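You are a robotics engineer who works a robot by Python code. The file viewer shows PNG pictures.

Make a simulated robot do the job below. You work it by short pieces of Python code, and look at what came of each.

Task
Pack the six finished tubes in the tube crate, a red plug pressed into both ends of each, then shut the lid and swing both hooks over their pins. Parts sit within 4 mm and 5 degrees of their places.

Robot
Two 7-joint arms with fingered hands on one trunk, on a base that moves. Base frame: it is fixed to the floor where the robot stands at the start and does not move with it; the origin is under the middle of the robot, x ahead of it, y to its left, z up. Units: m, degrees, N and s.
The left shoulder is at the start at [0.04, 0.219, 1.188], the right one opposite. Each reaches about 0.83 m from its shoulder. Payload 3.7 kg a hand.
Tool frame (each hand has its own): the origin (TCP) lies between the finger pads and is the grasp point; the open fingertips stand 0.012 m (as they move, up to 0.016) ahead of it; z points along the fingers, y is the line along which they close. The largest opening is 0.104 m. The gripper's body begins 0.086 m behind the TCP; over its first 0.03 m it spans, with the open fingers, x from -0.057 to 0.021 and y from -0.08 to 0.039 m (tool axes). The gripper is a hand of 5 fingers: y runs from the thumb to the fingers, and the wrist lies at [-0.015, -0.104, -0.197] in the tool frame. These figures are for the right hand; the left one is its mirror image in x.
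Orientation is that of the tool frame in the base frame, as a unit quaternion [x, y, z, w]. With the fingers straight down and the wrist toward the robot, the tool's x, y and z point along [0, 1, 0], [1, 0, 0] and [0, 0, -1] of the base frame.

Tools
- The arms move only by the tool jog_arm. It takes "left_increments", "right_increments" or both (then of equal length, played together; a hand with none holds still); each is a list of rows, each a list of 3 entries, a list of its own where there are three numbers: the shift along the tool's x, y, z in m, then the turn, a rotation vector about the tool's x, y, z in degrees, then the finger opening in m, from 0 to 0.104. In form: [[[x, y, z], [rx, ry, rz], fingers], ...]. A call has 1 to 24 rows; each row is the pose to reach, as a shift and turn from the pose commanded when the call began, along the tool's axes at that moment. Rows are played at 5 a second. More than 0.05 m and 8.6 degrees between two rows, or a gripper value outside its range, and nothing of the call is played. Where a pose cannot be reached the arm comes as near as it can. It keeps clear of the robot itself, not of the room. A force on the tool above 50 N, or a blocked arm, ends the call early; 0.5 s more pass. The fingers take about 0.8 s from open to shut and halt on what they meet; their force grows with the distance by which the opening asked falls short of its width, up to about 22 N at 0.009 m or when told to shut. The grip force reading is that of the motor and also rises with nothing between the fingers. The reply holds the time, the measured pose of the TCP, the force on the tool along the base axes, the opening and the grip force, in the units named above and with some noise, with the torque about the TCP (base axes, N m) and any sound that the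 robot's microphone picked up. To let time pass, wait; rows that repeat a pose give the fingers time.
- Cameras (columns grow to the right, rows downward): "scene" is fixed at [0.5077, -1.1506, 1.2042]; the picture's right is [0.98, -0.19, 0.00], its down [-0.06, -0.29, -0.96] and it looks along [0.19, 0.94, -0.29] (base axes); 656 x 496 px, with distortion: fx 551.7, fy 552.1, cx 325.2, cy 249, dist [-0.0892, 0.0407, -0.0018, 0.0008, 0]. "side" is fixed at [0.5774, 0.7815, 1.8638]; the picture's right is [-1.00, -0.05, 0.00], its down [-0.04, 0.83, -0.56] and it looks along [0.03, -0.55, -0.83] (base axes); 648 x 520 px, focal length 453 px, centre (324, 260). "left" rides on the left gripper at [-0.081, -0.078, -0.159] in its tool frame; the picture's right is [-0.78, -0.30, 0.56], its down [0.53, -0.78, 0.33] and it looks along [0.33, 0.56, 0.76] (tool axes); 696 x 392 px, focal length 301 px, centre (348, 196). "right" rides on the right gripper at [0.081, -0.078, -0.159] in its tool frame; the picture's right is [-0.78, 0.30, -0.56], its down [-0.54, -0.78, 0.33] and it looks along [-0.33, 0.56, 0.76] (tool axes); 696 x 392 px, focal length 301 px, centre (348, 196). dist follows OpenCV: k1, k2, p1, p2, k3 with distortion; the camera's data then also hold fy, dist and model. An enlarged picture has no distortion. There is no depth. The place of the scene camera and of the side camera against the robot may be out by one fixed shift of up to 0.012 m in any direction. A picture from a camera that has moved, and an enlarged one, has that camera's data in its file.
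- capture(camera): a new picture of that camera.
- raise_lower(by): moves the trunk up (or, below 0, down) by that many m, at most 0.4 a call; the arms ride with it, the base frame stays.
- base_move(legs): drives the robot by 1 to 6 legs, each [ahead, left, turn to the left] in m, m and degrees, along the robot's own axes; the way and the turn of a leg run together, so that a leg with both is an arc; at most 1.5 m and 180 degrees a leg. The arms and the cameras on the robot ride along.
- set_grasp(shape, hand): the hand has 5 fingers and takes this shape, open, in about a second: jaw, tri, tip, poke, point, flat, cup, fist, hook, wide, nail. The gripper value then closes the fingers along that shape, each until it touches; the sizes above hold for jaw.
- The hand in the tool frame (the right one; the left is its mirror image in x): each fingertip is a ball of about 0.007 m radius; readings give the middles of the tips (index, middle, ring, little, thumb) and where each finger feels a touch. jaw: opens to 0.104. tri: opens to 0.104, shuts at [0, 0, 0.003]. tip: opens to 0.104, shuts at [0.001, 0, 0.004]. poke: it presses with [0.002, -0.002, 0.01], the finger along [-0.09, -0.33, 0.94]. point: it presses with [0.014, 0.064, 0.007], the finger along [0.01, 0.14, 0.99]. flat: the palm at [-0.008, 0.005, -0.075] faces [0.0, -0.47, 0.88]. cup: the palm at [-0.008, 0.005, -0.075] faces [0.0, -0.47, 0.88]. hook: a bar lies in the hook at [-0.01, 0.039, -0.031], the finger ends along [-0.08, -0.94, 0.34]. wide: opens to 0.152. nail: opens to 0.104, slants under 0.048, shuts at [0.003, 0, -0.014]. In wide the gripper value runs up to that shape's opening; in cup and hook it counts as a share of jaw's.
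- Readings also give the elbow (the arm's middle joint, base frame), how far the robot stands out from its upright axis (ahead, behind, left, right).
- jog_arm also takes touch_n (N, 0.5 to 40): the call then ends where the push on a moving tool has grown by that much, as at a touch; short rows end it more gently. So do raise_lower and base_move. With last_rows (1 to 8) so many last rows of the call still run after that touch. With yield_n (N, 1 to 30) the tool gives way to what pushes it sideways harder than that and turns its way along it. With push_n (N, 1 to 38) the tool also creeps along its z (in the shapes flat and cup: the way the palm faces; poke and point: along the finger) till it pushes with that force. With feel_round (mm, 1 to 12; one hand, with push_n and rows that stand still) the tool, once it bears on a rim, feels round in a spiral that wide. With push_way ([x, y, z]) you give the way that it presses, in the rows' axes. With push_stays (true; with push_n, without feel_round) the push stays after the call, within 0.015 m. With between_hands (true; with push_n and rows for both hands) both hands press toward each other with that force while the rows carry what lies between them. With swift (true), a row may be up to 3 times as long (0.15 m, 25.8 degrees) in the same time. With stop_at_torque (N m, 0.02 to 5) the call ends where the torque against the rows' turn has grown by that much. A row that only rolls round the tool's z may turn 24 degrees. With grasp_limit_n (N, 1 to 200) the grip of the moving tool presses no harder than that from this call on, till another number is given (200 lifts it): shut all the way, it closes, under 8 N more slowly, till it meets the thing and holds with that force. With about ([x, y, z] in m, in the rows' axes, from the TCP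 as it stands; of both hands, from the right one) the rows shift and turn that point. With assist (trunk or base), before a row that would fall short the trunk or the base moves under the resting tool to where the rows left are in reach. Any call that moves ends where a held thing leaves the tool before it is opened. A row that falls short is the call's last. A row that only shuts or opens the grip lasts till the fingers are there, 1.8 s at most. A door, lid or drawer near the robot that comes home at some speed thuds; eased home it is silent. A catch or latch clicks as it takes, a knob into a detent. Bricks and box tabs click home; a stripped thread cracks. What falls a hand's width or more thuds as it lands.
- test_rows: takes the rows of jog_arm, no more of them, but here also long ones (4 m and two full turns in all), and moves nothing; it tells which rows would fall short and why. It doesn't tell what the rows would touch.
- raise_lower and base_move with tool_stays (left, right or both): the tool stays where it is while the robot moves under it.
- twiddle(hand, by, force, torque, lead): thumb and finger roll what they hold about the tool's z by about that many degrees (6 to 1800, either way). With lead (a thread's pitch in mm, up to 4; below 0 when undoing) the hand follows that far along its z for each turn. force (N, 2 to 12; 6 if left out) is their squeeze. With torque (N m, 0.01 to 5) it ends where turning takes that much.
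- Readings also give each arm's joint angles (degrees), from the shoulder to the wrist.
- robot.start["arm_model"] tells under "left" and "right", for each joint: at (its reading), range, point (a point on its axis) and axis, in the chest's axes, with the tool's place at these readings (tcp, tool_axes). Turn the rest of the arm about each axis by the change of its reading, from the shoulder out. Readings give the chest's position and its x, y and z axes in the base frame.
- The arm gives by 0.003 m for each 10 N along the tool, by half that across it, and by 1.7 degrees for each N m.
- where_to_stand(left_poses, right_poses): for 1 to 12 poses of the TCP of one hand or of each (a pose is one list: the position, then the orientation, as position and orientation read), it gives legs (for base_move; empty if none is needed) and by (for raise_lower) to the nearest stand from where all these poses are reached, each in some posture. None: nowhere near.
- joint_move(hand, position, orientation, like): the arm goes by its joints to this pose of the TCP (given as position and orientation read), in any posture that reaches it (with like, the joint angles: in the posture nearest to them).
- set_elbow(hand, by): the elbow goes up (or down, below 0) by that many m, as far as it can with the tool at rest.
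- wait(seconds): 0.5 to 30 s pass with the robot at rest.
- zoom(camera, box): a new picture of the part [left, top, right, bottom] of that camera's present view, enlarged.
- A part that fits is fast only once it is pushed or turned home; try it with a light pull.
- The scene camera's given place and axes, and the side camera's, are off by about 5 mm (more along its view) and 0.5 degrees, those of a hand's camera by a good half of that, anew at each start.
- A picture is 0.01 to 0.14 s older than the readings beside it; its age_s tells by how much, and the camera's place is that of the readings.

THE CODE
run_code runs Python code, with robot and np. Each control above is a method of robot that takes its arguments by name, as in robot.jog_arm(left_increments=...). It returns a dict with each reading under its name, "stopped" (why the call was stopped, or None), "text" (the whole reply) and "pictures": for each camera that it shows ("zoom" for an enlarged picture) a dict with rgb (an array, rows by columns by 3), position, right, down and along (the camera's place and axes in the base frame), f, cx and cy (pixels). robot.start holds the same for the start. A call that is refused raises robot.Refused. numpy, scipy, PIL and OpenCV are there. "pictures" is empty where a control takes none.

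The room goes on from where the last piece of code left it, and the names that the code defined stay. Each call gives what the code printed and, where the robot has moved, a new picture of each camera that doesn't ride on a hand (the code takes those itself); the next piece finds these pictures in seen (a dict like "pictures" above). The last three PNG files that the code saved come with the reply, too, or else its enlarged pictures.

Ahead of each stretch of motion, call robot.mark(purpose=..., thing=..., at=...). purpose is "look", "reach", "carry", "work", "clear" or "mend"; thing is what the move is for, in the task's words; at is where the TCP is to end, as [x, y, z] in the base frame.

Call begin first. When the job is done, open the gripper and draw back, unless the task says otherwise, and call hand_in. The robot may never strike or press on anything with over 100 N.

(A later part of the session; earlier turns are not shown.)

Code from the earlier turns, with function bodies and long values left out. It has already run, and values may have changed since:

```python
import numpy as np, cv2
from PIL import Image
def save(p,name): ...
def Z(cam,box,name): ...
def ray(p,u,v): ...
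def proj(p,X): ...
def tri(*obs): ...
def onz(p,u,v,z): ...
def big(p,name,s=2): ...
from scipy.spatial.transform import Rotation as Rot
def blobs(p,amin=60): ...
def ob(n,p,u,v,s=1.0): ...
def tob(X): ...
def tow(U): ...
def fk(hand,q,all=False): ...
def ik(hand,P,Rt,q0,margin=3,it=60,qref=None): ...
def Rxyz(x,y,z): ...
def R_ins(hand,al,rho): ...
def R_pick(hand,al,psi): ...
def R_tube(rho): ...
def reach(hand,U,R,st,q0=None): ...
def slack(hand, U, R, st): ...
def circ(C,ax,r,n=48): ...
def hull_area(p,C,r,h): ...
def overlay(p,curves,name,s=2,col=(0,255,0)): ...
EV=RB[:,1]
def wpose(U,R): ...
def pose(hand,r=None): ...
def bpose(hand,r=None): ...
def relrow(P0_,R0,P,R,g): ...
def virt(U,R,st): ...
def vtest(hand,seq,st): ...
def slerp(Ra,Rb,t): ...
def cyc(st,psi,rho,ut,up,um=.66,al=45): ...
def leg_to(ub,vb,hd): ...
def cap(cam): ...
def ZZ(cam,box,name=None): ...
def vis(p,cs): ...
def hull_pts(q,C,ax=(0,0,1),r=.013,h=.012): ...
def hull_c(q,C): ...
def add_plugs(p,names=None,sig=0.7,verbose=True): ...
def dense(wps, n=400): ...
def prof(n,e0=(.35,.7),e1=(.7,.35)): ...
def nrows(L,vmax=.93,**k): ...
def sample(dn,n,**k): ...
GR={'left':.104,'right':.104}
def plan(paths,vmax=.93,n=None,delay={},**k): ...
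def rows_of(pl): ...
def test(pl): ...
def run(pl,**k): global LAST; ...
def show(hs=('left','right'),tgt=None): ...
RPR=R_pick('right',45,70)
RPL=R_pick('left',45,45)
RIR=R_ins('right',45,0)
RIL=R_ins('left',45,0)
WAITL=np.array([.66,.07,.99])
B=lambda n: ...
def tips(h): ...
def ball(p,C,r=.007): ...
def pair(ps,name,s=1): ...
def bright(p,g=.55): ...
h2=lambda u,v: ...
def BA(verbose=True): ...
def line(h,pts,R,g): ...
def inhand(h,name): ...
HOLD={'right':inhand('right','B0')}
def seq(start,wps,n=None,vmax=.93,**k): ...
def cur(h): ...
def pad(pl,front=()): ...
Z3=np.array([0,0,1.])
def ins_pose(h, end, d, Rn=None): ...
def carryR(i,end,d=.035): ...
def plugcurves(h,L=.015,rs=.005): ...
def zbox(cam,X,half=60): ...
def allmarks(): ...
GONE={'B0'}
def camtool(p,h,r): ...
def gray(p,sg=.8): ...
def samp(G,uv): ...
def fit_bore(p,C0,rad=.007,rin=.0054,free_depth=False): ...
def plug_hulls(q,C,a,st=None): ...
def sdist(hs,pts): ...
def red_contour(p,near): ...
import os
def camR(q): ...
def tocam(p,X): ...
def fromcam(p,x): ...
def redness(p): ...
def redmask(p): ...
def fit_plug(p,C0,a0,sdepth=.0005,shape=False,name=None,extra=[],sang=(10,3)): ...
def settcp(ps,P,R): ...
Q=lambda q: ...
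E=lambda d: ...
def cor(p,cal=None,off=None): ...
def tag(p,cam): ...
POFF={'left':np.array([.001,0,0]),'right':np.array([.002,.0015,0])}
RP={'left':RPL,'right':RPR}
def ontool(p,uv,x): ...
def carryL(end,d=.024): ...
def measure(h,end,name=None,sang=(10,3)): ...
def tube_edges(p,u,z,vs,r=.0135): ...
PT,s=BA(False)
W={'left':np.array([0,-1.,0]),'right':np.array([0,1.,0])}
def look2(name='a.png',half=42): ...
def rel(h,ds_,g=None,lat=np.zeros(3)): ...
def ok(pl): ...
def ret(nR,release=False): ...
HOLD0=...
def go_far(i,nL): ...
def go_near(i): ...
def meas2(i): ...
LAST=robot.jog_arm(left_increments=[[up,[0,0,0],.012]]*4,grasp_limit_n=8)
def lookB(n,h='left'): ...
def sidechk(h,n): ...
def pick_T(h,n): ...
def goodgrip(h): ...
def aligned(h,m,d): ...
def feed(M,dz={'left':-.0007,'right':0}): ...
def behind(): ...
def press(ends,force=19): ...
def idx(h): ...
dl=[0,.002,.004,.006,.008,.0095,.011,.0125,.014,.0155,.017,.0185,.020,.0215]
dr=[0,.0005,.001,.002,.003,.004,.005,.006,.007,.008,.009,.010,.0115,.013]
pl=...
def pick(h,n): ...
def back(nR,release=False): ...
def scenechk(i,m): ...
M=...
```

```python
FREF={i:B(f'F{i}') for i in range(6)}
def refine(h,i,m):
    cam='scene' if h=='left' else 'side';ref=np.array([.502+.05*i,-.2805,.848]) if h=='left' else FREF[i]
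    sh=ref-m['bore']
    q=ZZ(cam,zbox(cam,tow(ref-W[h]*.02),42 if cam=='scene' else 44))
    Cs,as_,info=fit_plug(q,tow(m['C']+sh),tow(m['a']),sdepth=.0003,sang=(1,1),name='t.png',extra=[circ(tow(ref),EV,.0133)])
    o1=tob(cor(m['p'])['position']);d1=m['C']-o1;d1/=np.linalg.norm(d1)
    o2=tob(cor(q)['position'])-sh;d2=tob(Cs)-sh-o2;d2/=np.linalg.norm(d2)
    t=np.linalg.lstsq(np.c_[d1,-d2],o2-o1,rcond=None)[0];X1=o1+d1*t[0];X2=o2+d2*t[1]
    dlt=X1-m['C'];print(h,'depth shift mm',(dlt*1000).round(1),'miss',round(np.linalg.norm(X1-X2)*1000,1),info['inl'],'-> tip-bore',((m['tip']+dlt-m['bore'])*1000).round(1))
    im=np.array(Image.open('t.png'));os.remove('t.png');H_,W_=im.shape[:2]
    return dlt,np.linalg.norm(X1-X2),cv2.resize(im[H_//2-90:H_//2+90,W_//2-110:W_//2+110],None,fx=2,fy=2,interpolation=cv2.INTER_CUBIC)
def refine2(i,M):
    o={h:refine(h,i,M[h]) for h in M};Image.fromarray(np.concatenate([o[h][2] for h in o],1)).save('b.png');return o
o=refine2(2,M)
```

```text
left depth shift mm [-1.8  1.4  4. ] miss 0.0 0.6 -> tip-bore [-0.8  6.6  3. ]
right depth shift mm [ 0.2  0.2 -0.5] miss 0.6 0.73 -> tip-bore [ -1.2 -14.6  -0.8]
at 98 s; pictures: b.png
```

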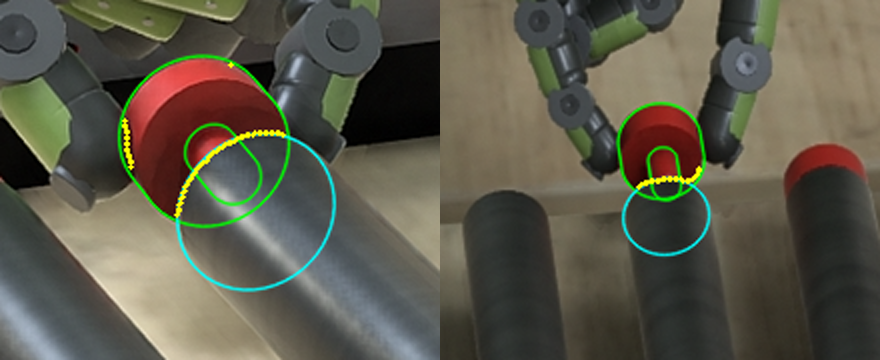

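```python
def apply(M,o):
    for h in M:
        dlt,miss,_=o[h]
        if miss<.002 and np.linalg.norm(dlt)<.007:
            R=bpose(h)[1];m=M[h];m['C']=m['C']+dlt;m['tip']=m['tip']+dlt;m['hold']=(m['hold'][0]+dlt@R,m['hold'][1])
        else: print('no refinement for',h)
def feed(M,dend=-.004,force=7):
    pl={}
    for h in M:
        d0=float((M[h]['bore']-M[h]['C'])@W[h]-.006)
        ds_=[min(d0,max(d0-.002,.020)),min(d0-.0005,max(d0-.005,.019)),.0175]+list(np.arange(.0155,dend-1e-6,-.00175))
        pl[h]=[]
        for d in ds_:
            U,R=aligned(h,M[h],d)
            k=np.clip((.011-d)/.007,0,1)
            if h=='left':
                c=M[h]['hold'][0];Rz=Rot.from_rotvec([0,0,np.radians(2.5*k)]).as_matrix();U=U+R@c-Rz@R@c;R=Rz@R
            pl[h].append((U,R,GR[h]))
    robot.mark(purpose='work',thing='red plugs into the tube ends',at=list(tow(pl['left'][-1][0])))
    run(pl,touch_n=force,grasp_limit_n=12);show(tgt=pl);print(LAST['left_fingertips'][::4],LAST['right_fingertips'][::4]);return look2()
apply(M,o);print(M['left']['hold'],M['right']['hold'])
ps=feed(M)
```

```text
(array([-0.0044, -0.0013,  0.0021]), array([-0.6706, -0.0135,  0.7417])) (array([ 0.0014, -0.0004,  0.0058]), array([ 0.7013, -0.0067,  0.7129]))
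t 101.4 stopped: stopped in row 14 (right hand): the force on the tool changed by as much as was asked; the commanded pose now lies on the row's line, as far along as the tool got {'left_touch': [[-0.0007, 0.0122, 0.0036], None, None, None, [0.0002, -0.0121, 0.0027]], 'right_touch': [[0.0007, 0.012, 0.0041], None, None, None, [-0.0004, -0.012, 0.0024]]}
left [ 0.603  -0.2653  0.8505] F [-1.   2.1  0.5] gap 0.0198 11.7 q [ 25.  13. -28. 101.  49. -64.  35.] elb [ 0.23 -0.05  0.86]
   err mm [0.1 6.7 3.5] deg [0.09 0.07 0.1 ]
right [ 0.6063 -0.8026  0.8488] F [-0.  -2.   0.6] gap 0.0208 11.9 q [ 108.  114. -127.   83.  147.  -48.  -29.] elb [ 0.24 -0.89  1.09]
   err mm [ 0.5 -7.7 -0.7] deg [-0.02 -0.34 -0.12]
[[-0.0003, 0.0176, 0.0035], [0.0011, -0.0179, 0.0027]] [[0.0007, 0.0165, 0.0036], [-0.0006, -0.0174, 0.0032]]
at 101 s; pictures: scene, side, a.png
```

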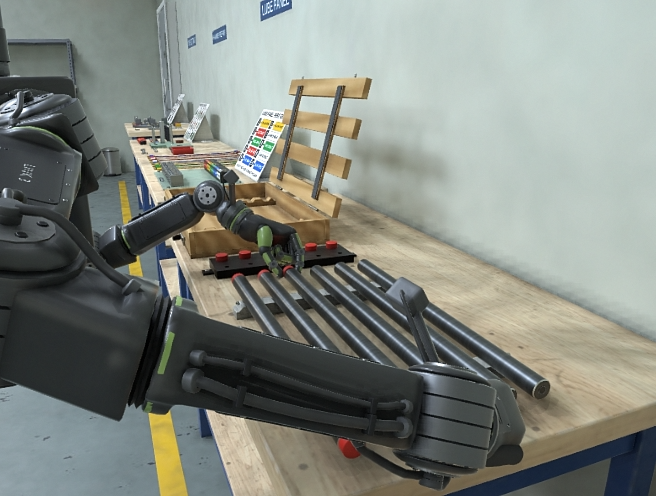

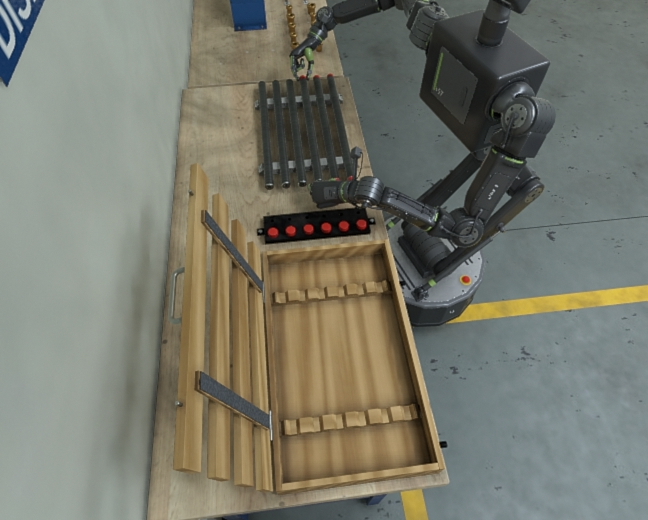

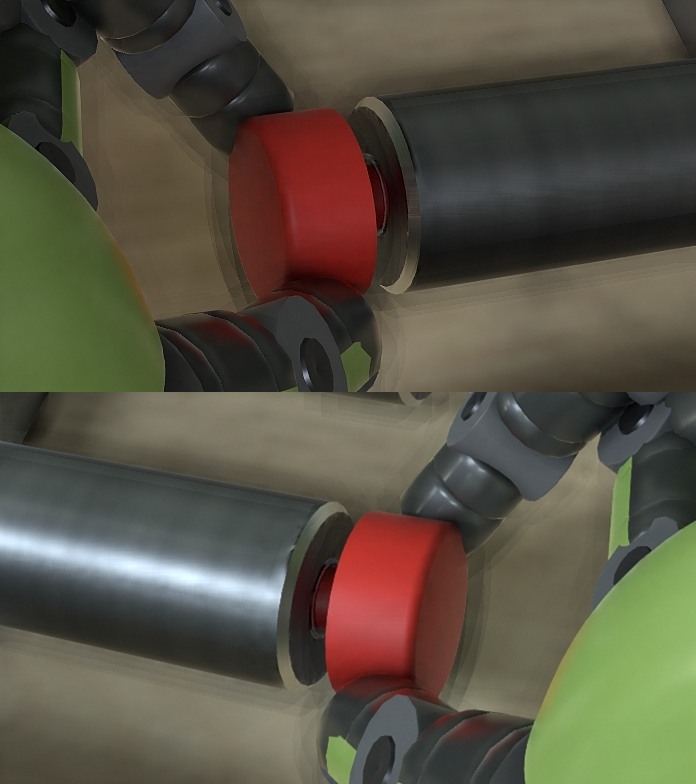

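```python
st_=np.arange(1,11)*.0014
pl={h:rel(h,st_) for h in ('left','right')}
run(pl,touch_n=13,grasp_limit_n=13);show(tgt=pl);print(LAST['left_fingertips'][::4],LAST['right_fingertips'][::4]);ps=look2()
```

```text
t 103.7 stopped: None {'left_touch': [[-0.0004, 0.0133, 0.0039], None, None, None, [0.0024, -0.0126, 0.003]], 'right_touch': [[-0.0003, 0.0119, 0.0031], None, None, None, [-0.0014, -0.0134, 0.0032]], 'heard': 'snap, snap'}
left [ 0.6021 -0.2705  0.8486] F [ 0.1 12.6 -0.4] gap 0.0215 13.3 q [ 25.  12. -29. 102.  47. -64.  37.] elb [ 0.23 -0.06  0.86]
   err mm [-0.9  8.8 -1.9] deg [0.44 0.03 0.33]
right [ 0.6045 -0.7948  0.8494] F [ -0.8 -13.7  -0.2] gap 0.0226 13.0 q [ 107.  115. -126.   86.  146.  -46.  -28.] elb [ 0.23 -0.89  1.09]
   err mm [-1.8 -6.3  0.6] deg [-0.33  0.06 -0.07]
[[-0.0003, 0.0176, 0.0035], [0.0014, -0.0164, 0.0024]] [[0.0002, 0.0162, 0.0032], [-0.0011, -0.0185, 0.002]]
at 104 s; pictures: scene, side, a.png
```

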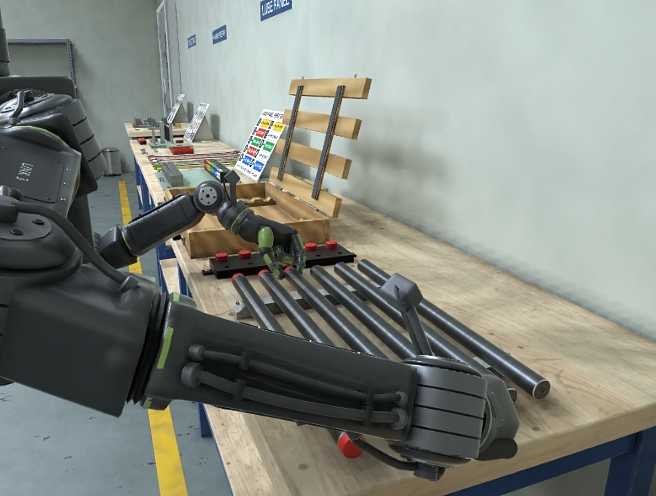

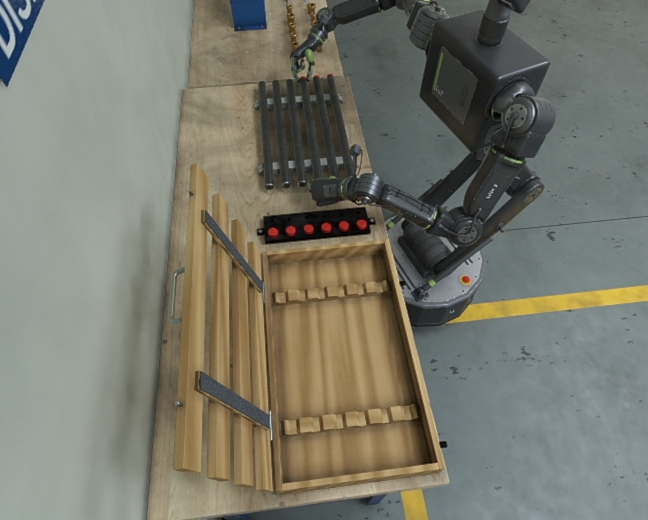

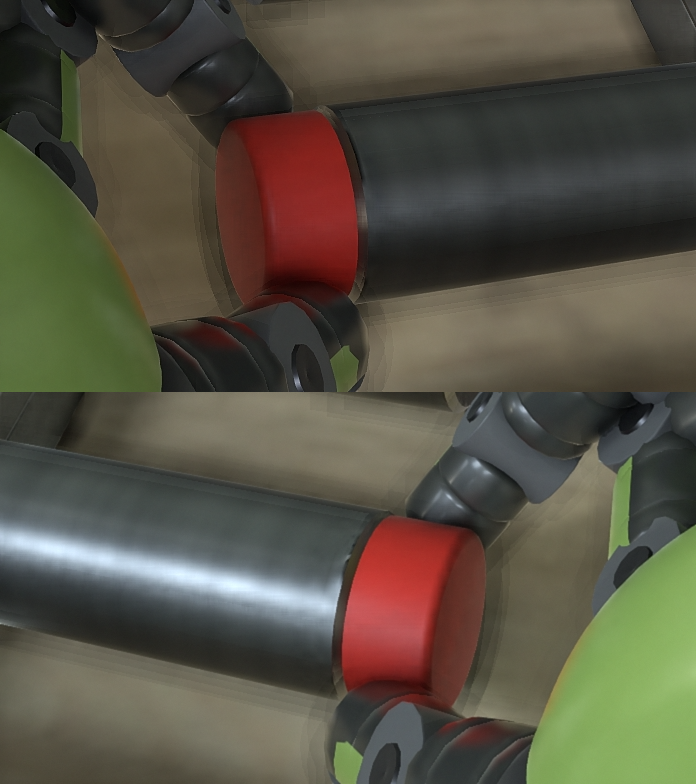

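```python
def pullcheck():
    f=np.mean([abs(tob(LAST[h+'_wrist_force'])[1]) for h in W]);u=f/1700
    pl={h:rel(h,[-u*.5,-u,-u-.002,-u-.003,-u-.003]) for h in ('left','right')}
    run(pl);show();ps=look2('c.png')
    fl,fr=[tob(LAST[h+'_wrist_force'])[1] for h in ('left','right')];print('pull',fl,fr)
    return fl<-1 and fr>1
if pullcheck() and back('A0',release=True) and pick('right','A0') and go_far(3,'A3'):
    p=ZZ('left',zbox('left',PT['A3'],70));overlay(p,vis(p,allmarks())+[ball(cor(p),c,r) for c,r in zip(tips('left'),(.007,.0083))],'a.png',s=1)
    mR=measure('right','F3','b.png')
```

```text
t 105.0 stopped: None {'left_touch': [[-0.0008, 0.0131, 0.0035], None, None, None, [-0.0024, -0.0121, 0.0027]], 'right_touch': [[0.0011, 0.0117, 0.0032], None, None, None, [0.0006, -0.0125, 0.0033]]}
left [ 0.6034 -0.2679  0.8487] F [ 0.1 -0.9 -2.8] gap 0.0216 12.9 q [ 25.  13. -29. 101.  49. -64.  36.] elb [ 0.23 -0.05  0.86]
right [ 0.6055 -0.7985  0.8497] F [-0.2  2.8 -2.4] gap 0.0226 13.1 q [ 108.  114. -127.   84.  147.  -47.  -29.] elb [ 0.23 -0.89  1.09]
pull -0.9380538981884601 2.7799478215931597
at 105 s; pictures: scene, side, c.png
```

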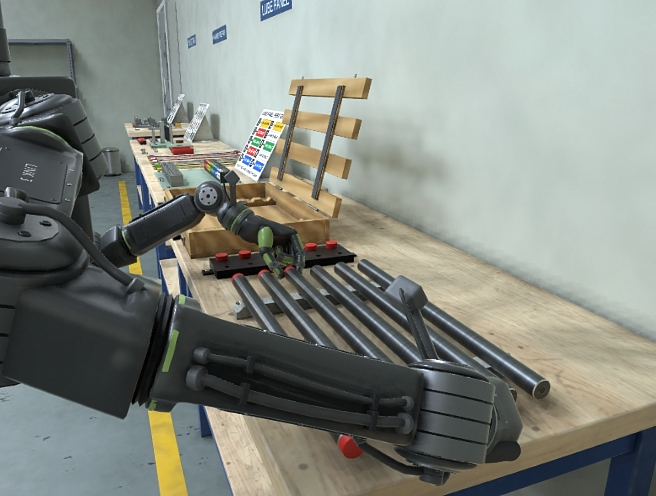

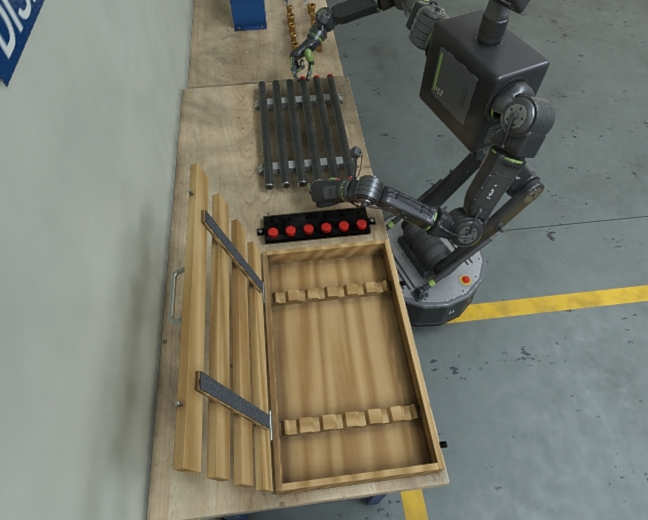

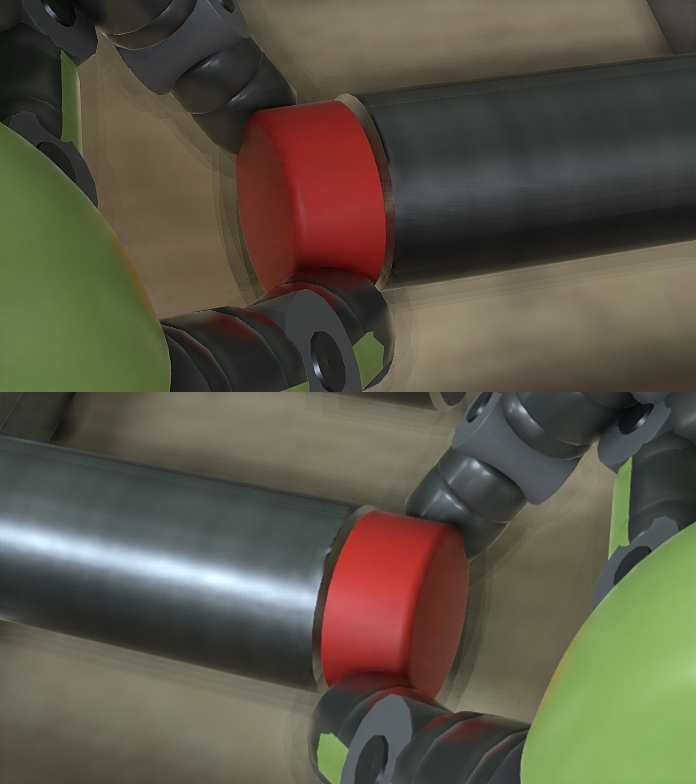

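```python
def ret(nR,release=True):
    pl={}
    for h in ('left','right'):
        U,R,g=cur(h);dz=min(0,tob(LAST[h+'_wrist_force'])[2])*.0005;U1=U+W[h]*.002+Z3*dz;G=.0355
        pre=[(U1,R,.02),(U1,R,G),(U1-W[h]*.002+Z3*.001,R,G),(U-W[h]*.006+Z3*.012,R,G)]
        if h=='right':
            T=pick_T(h,nR)+Z3*.03;ut=U[0];um=.66
            w=[(U+[0,-.008,.04],R,G),([(max(um,ut)+ut)/2-.005,-.74,.925],slerp(RPR,R,.92),G),([max(um,ut-.03),-.55,.94],slerp(RPR,R,.6),G),([max(um-.04,T[0]+.03),-.33,.935],slerp(RPR,R,.25),G),(T+[.006,-.028,.022],RPR,G),(T,RPR,G)]
            pl[h]=pre+seq(pre[-1],w,e0=(.6,),vmax=.975)
        else:
            w=[(U+[0,.010,.045],R,G),([(U[0]+WAITL[0])/2,-.11,.96],slerp(R,RPL,.5),G),(WAITL,RPL,G)]
            pl[h]=pre+seq(pre[-1],w,e0=(.5,),vmax=.85)
    return pad(pl)
if back('A0',release=True) and pick('right','A0') and go_far(3,'A3'):
    p=ZZ('left',zbox('left',PT['A3'],70));overlay(p,vis(p,allmarks())+[ball(cor(p),c,r) for c,r in zip(tips('left'),(.007,.0083))],'a.png',s=1)
    mR=measure('right','F3','b.png')
```

```text
22 ['every row is in reach']
t 111.2 stopped: None {}
left [0.6575 0.0715 0.9898] F [ 0.3 -0.1 -0.7] gap 0.0364 0.2 q [ 55.  44. -37.  96.  52. -64. -44.] elb [0.23 0.11 1.01]
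   err mm [-2.5  1.5 -0.2] deg [ 0.07 -0.11  0.49]
right [ 0.503  -0.1103  0.8767] F [0.  0.1 0.7] gap 0.0388 0.1 q [ 75.  -9. -98.  97.  20. -96.  40.] elb [ 0.51 -0.41  1.05]
   err mm [ 1.7 -1.4 -2.6] deg [ 0.01  0.12 -0.3 ]
t 113.5 stopped: None {'right_touch': [[0.0008, 0.0114, 0.0041], None, None, None, [0.0014, -0.0125, 0.0022]]}
right [ 0.5032 -0.1085  0.8495] F [ 0.5 -0.6  0.3] gap 0.0203 11.2 q [ 67.  -9. -97.  95.  12. -95.  35.] elb [ 0.49 -0.42  1.01]
   err mm [1.8 0.4 0.2] deg [-0.32 -0.28  0.24]
[[-0.0002, 0.016, 0.0041], [0.0, -0.018, 0.003]]
22 ['every row is in reach']
t 119.2 stopped: None {'right_touch': [[0.001, 0.0124, 0.0044], None, None, None, [0.0004, -0.0121, 0.0026]]}
left [ 0.6509 -0.1105  0.8798] F [0.2 0.2 0.4] gap 0.0364 0.0 q [ 43.  28. -50. 107.  20. -66. -21.] elb [0.26 0.03 0.93]
   err mm [-1.8  0.   2.1] deg [ 0.08 -0.12 -0.18]
right [ 0.6521 -0.8266  0.8452] F [ 0.2  0.6 -0.1] gap 0.0196 10.7 q [ 111.  102. -137.   68.  162.  -51.  -39.] elb [ 0.3  -0.88  1.11]
   err mm [-2.8  1.  -3. ] deg [ 0.18  0.27 -0.16]
right bore [ 0.654  -0.7871  0.8463] 0.0053 0.49 head [ 0.6517 -0.8215  0.8433] axis [-0.0283  0.998  -0.0568] tip-bore mm [ -2.8 -13.8  -4.2] {'inl': 0.85, 'rms': 0.41, 'x': array([-1.08,  0.18, -0.14,  3.06, -2.38])}
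at 119 s; pictures: scene, side, a.png, b.png
```

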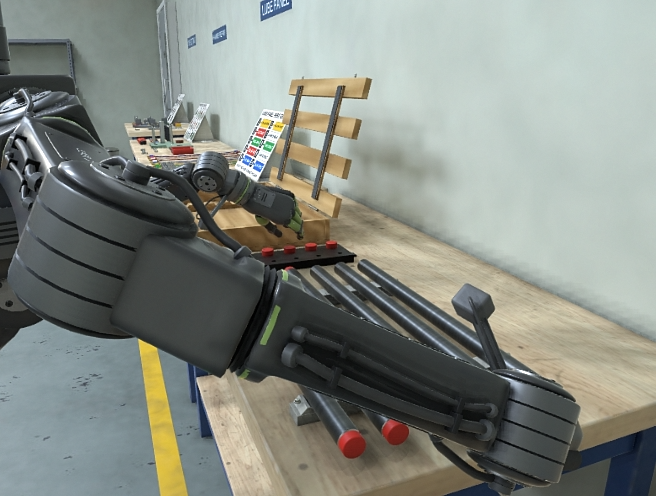

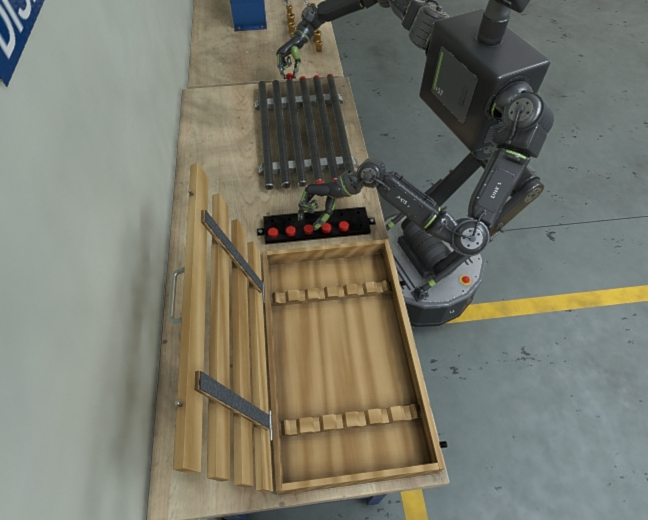

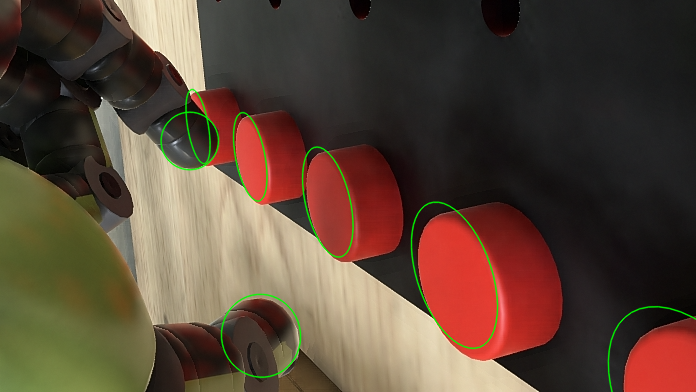

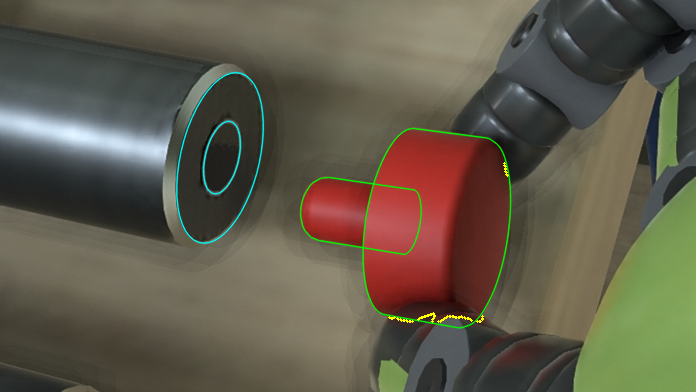

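```python
HOLD0['left']=(np.array([-.003,0,.0042]),np.array([-.70,0,.714]));POFF['left']=np.array([.0024,.0010,0])
def go_near(i):
    HOLD['left']=HOLD0['left']
    pl={'left':carryL(B(f'N{i}'),d=.025)}
    if not ok(pl): return False
    robot.mark(purpose='carry',thing='red plug',at=list(tow(pl['left'][-1][0])))
    run(pl);show(tgt=pl);return LAST['stopped'] is None
if pick('left','A3') and go_near(3):
    M=meas2(3);o=refine2(3,M)
```

```text
t 121.9 stopped: None {'left_touch': [[-0.0007, 0.013, 0.0059], None, None, None, [-0.0008, -0.0142, 0.0035]], 'right_touch': [[0.0014, 0.0117, 0.0038], None, None, None, [0.0, -0.0115, 0.002]]}
left [ 0.6537 -0.1111  0.8495] F [-0.3  0.6  1.1] gap 0.0221 4.6 q [ 40.  27. -51. 104.  17. -61. -21.] elb [0.25 0.03 0.92]
   err mm [ 1.5 -0.2 -0.2] deg [ 0.08 -0.12 -0.18]
[[-0.0009, 0.0159, 0.0033], [0.0001, -0.0189, 0.0024]]
17 ['every row is in reach']
t 125.7 stopped: None {'left_touch': [[-0.0017, 0.0118, 0.0045], None, None, None, [0.0, -0.0124, 0.003]], 'right_touch': [[0.0008, 0.0128, 0.0041], None, None, None, [0.0006, -0.0119, 0.0021]]}
left [ 0.6533 -0.2441  0.8478] F [-0.3  0.1  0.2] gap 0.022 5.7 q [ 35.  12. -30.  86.  57. -62.  26.] elb [ 0.27 -0.04  0.89]
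   err mm [-0.3 -0.9 -1.5] deg [-0.07 -0.09  0.4 ]
right [ 0.6525 -0.8268  0.8451] F [ 0.2  0.1 -0.6] gap 0.0205 10.9 q [ 110.  102. -136.   68.  162.  -51.  -38.] elb [ 0.3  -0.88  1.1 ]
left bore [ 0.6518 -0.2789  0.8485] 0.0053 0.49 head [ 0.6525 -0.2493  0.8469] axis [-0.0024 -0.9999 -0.0133] tip-bore mm [ 0.6  8.9 -1.9] {'inl': 0.82, 'rms': 0.44, 'x': array([-0.4 , -0.73, -0.15, -0.83, -0.53])}
right bore [ 0.654  -0.7871  0.8463] 0.0053 0.49 head [ 0.6524 -0.8214  0.8435] axis [-0.0177  0.9984 -0.0528] tip-bore mm [ -2.  -13.7  -4. ] {'inl': 0.83, 'rms': 0.5, 'x': array([-0.88,  0.58, -0.15,  2.41, -2.43])}
left depth shift mm [-1.3  1.   2.9] miss 0.3 0.53 -> tip-bore [-0.7  9.9  1. ]
right depth shift mm [-0.9 -0.7  1.9] miss 0.9 0.7 -> tip-bore [ -2.9 -14.4  -2.1]
at 126 s; pictures: scene, side, a.png, b.png
```

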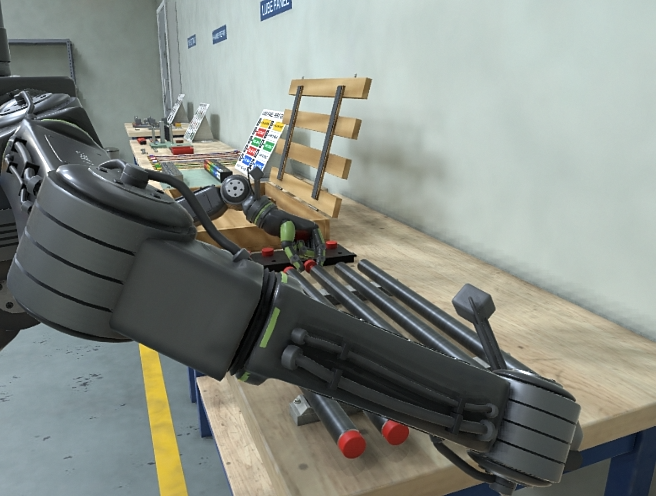

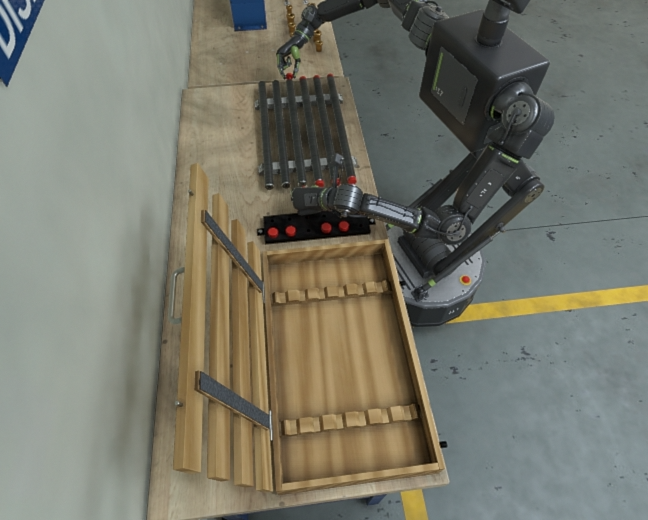

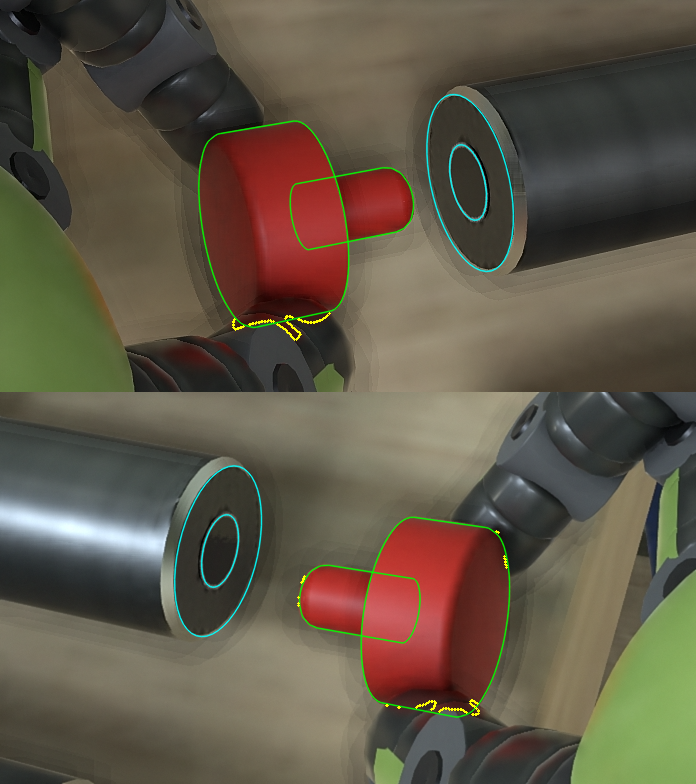

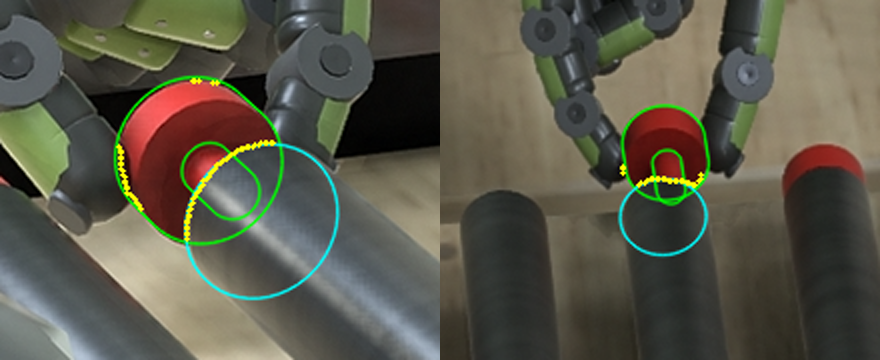

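```python
def feed(M,dend=.005,force=7):
    pl={}
    for h in M:
        d0=float((M[h]['bore']-M[h]['C'])@W[h]-.006)
        ds_=[min(d0,max(d0-.002,.020)),min(d0-.0005,max(d0-.005,.019)),.0175]+list(np.arange(.0155,dend-1e-6,-.00175))
        pl[h]=[]
        for d in ds_:
            U,R=aligned(h,M[h],d)
            k=np.clip((.011-d)/.006,0,1)
            if h=='left':
                c=M[h]['hold'][0];Rz=Rot.from_rotvec([0,0,np.radians(2.0*k)]).as_matrix();U=U+R@c-Rz@R@c;R=Rz@R
            pl[h].append((U,R,GR[h]))
    if not ok(pl): return None
    robot.mark(purpose='work',thing='red plugs into the tube ends',at=list(tow(pl['left'][-1][0])))
    run(pl,touch_n=force,grasp_limit_n=13);show(tgt=pl);print(LAST['left_fingertips'][::4],LAST['right_fingertips'][::4]);return look2()
apply(M,o);ps=feed(M)
```

```text
10 ['every row is in reach']
t 128.3 stopped: None {'left_touch': [[0.0003, 0.0114, 0.0039], None, None, None, [0.0009, -0.0128, 0.0029]], 'right_touch': [[0.0004, 0.0121, 0.0035], None, None, None, [-0.0004, -0.0112, 0.0018]]}
left [ 0.6548 -0.2597  0.8462] F [-1.   6.4  0.3] gap 0.0182 13.2 q [ 36.  13. -34.  88.  54. -58.  33.] elb [ 0.27 -0.04  0.89]
   err mm [ 1.   3.8 -0.4] deg [ 0.22  0.16 -0.15]
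right [ 0.6549 -0.804   0.8482] F [ 0.8 -2.8 -1.3] gap 0.0209 13.0 q [ 110.  104. -135.   73.  161.  -47.  -36.] elb [ 0.29 -0.88  1.1 ]
   err mm [ 0.  -1.1  1.9] deg [-0.12 -0.19 -0.26]
[[0.0004, 0.0164, 0.005], [0.0017, -0.018, 0.0023]] [[-0.0002, 0.016, 0.0041], [-0.0013, -0.0171, 0.0022]]
at 128 s; pictures: scene, side, a.png
```

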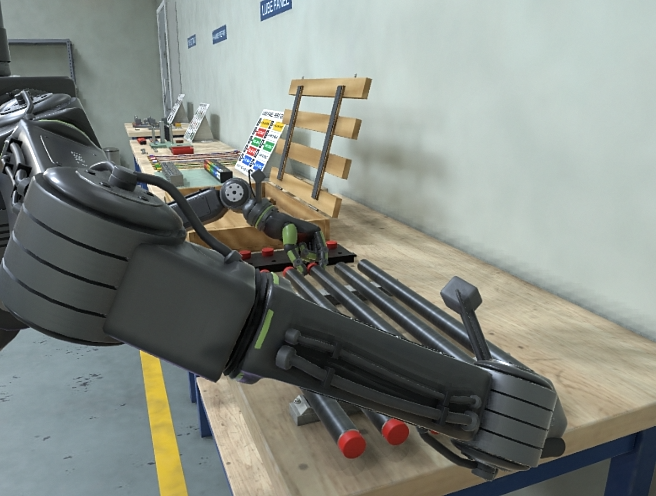

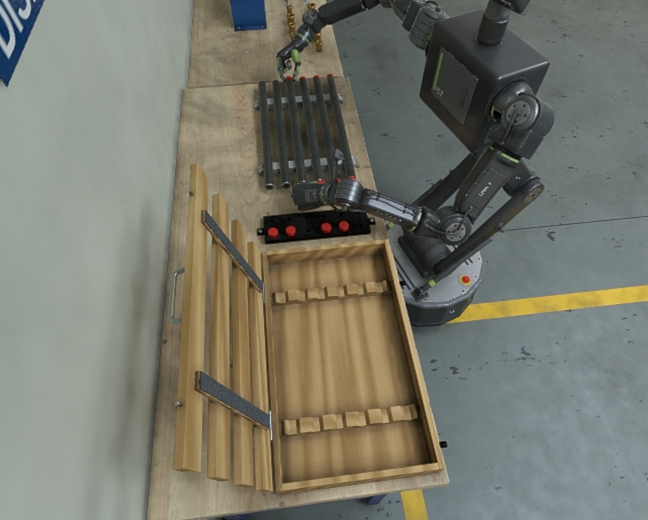

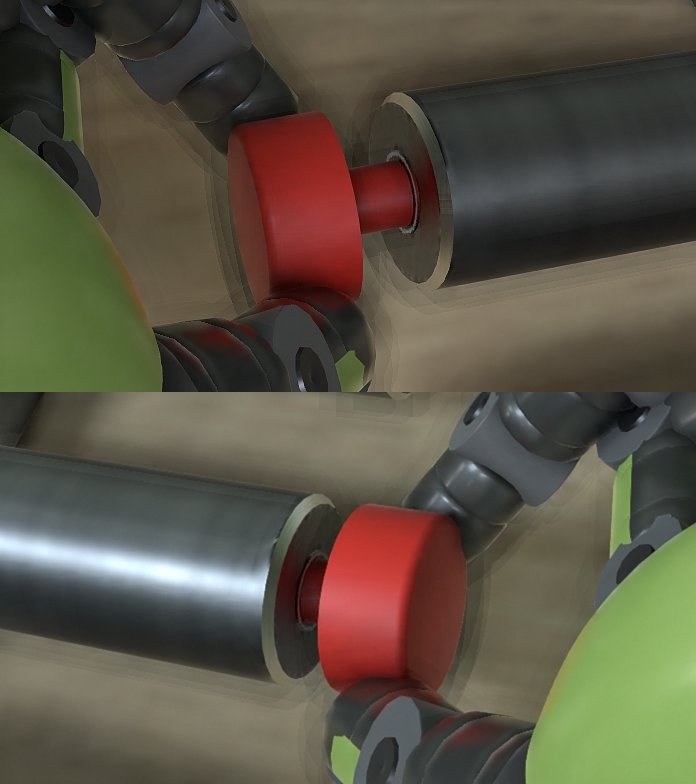

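```python
def state(h,i):
    P,R=pose(h);c,s_=M[h]['hold'];end=('N' if h=='left' else 'F')+str(i)
    p=ZZ(h,zbox(h,P+tow(W[h])*.016,36))
    nb=('N' if h=='left' else 'F')+str(i)
    Cb,rb,sc=fit_bore(p,tow(M[h]['bore']),rad=.004)
    C,a,info=fit_plug(p,P+R@c,R@s_,sdepth=.0003,name='a.png',extra=[circ(Cb,EV,rb),circ(Cb,EV,.0125)],sang=(10,10))
    print('bore',tob(Cb),rb,sc,'head',tob(C),'axis',tob(a),info)
    q=ZZ('scene' if h=='left' else 'side',zbox('scene' if h=='left' else 'side',C,42));ref=np.array([.502+.05*i,-.2805,.848]) if h=='left' else FREF[i]
    Cs,as_,inf=fit_plug(q,C,a,sdepth=.0003,sang=(2,2),name='b.png',extra=[circ(tow(ref),EV,.0133)]);print('fixed cam head',tob(Cs),tob(as_),'ref',ref,inf)
    Image.open('b.png').crop((220,160,440,340)).resize((880,720),Image.LANCZOS).save('b.png')
state('left',3);print(LAST['left_wrist_torque'],tob(LAST['left_wrist_force']))
```

```text
bore [ 0.6527 -0.2783  0.8486] 0.005405442537413941 0.15424531481401071 head [ 0.6527 -0.2628  0.8475] axis [-0.0283 -0.9933  0.1117] {'inl': 0.7, 'rms': 0.61, 'x': array([ 1.29, -0.7 ,  0.11, -0.26,  7.8 ])}
fixed cam head [ 0.6544 -0.2639  0.8462] [-0.0284 -0.9931  0.114 ] ref [ 0.652  -0.2805  0.848 ] {'inl': 0.39, 'rms': 0.84, 'x': array([-1.98, -1.31,  0.  ,  0.1 ,  0.09])}
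[0.01, -0.01, -0.03] [-1.0255  6.3693  0.3   ]
at 128 s; pictures: a.png, b.png
```

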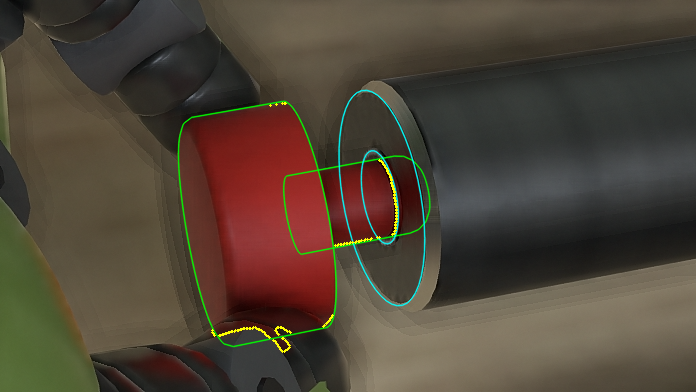

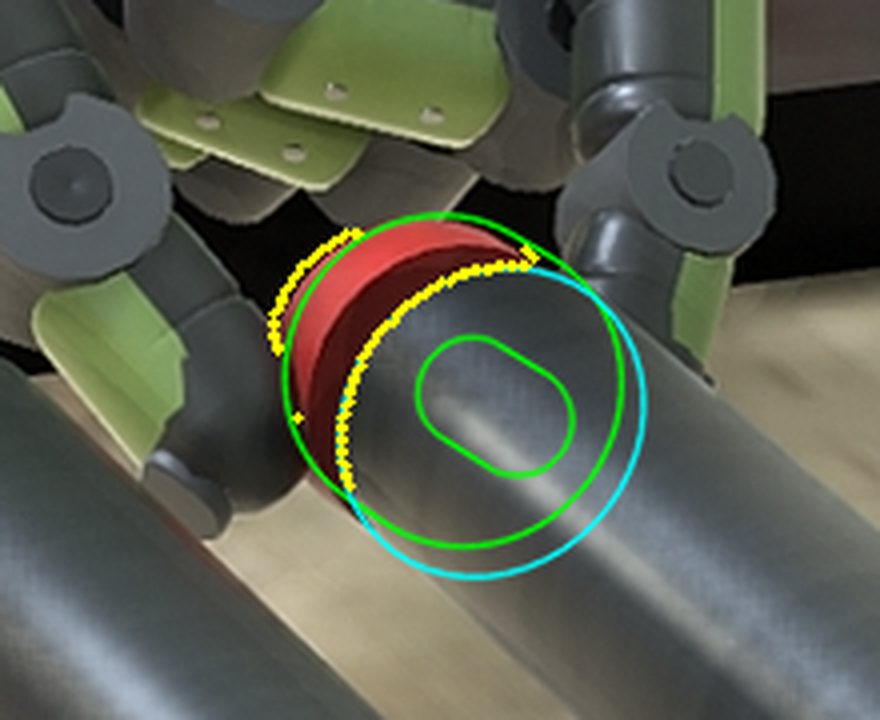

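```python
U,R,g=cur('left');lat=np.array([-.0008,0,.0023])
pl={'left':[(U+lat*.6-W['left']*.001,R,g),(U+lat,R,g)]+[(U+lat+W['left']*d,R,g) for d in (.0015,.003,.0045,.006)],'right':rel('right',[0,0,.0005,.001,.002,.003],lat=np.array([0,0,-.0005]))}
run(pl,touch_n=4);show(tgt=pl);print(LAST['left_fingertips'][::4],LAST['right_fingertips'][::4]);ps=look2()
```

```text
t 130.2 stopped: stopped in row 6 (left hand): the force on the tool changed by as much as was asked; the commanded pose now lies on the row's line, as far along as the tool got {'left_touch': [[-0.0001, 0.0113, 0.0047], None, None, None, [-0.0003, -0.013, 0.0026]], 'right_touch': [[0.001, 0.012, 0.0032], None, None, None, [0.0007, -0.0131, 0.0022]]}
left [ 0.6542 -0.2637  0.8479] F [0.6 2.9 0.1] gap 0.0181 12.8 q [ 35.  13. -35.  88.  54. -59.  33.] elb [ 0.27 -0.04  0.89]
   err mm [ 0.2  2.  -0.6] deg [-0.   -0.06 -0.15]
right [ 0.6539 -0.8042  0.8462] F [-0.4 -2.8  0.4] gap 0.0213 12.8 q [ 110.  104. -135.   73.  162.  -47.  -36.] elb [ 0.29 -0.89  1.1 ]
   err mm [-1.1 -3.2 -1.5] deg [0.11 0.03 0.11]
[[0.0004, 0.0164, 0.005], [0.0004, -0.0177, 0.0032]] [[-0.0002, 0.016, 0.0041], [0.0006, -0.0167, 0.0026]]
at 130 s; pictures: scene, side, a.png
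```

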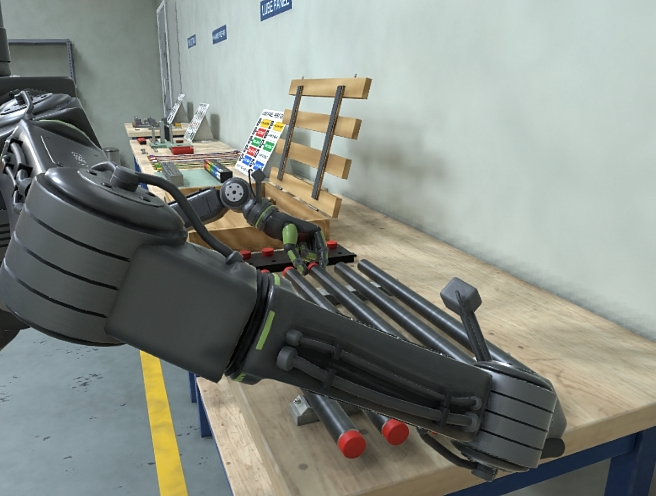

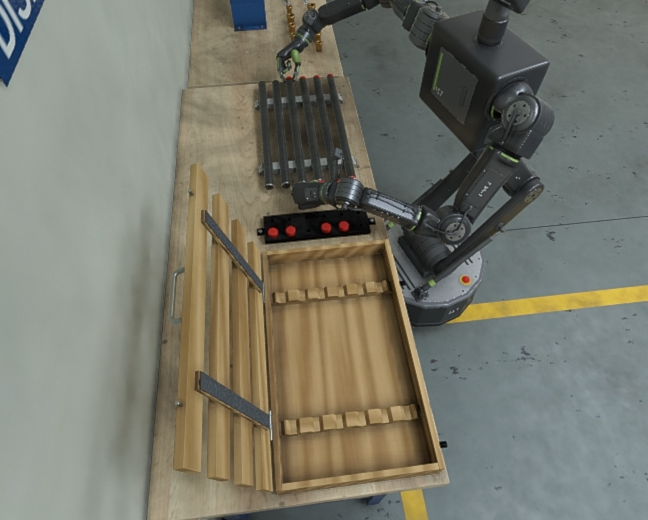

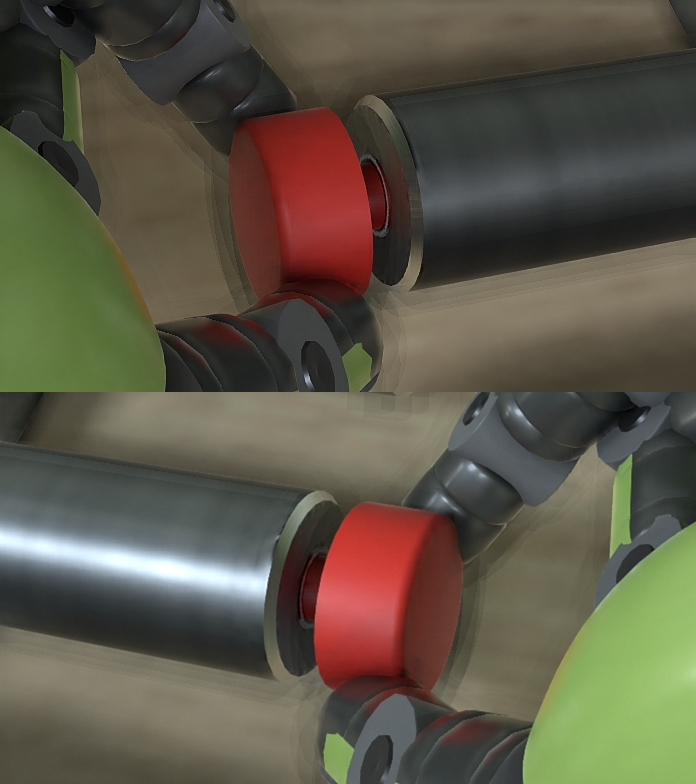

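```python
def home(n=11,lat={'left':np.array([0,0,.0006]),'right':np.zeros(3)}):
    st_=np.arange(1,n+1)*.0014
    pl={h:rel(h,st_,lat=lat[h]) for h in ('left','right')}
    run(pl,touch_n=13,grasp_limit_n=13);show(tgt=pl);print(LAST['left_fingertips'][::4],LAST['right_fingertips'][::4]);return look2()
ps=home()
```

```text
t 132.9 stopped: None {'left_touch': [[0.0003, 0.0119, 0.0037], None, None, None, [0.0013, -0.0129, 0.003]], 'right_touch': [[0.0013, 0.0121, 0.0033], None, None, None, [-0.0014, -0.0117, 0.0026]], 'heard': 'snap, snap'}
left [ 0.6545 -0.2719  0.8506] F [-2.1 12.7 -1.3] gap 0.018 12.9 q [ 37.  14. -38.  88.  53. -57.  36.] elb [ 0.28 -0.03  0.89]
   err mm [0.3 7.2 2.1] deg [0.55 0.12 0.37]
right [ 0.6542 -0.7951  0.8463] F [ -0.3 -13.4  -0.4] gap 0.0219 13.7 q [ 108.  104. -134.   76.  160.  -44.  -34.] elb [ 0.28 -0.88  1.1 ]
   err mm [ 0.4 -6.3  0.1] deg [-0.3  -0.07 -0.4 ]
[[0.0004, 0.0164, 0.005], [0.0028, -0.0178, 0.0031]] [[-0.0002, 0.016, 0.0041], [-0.001, -0.0162, 0.0021]]
at 133 s; pictures: scene, side, a.png
```

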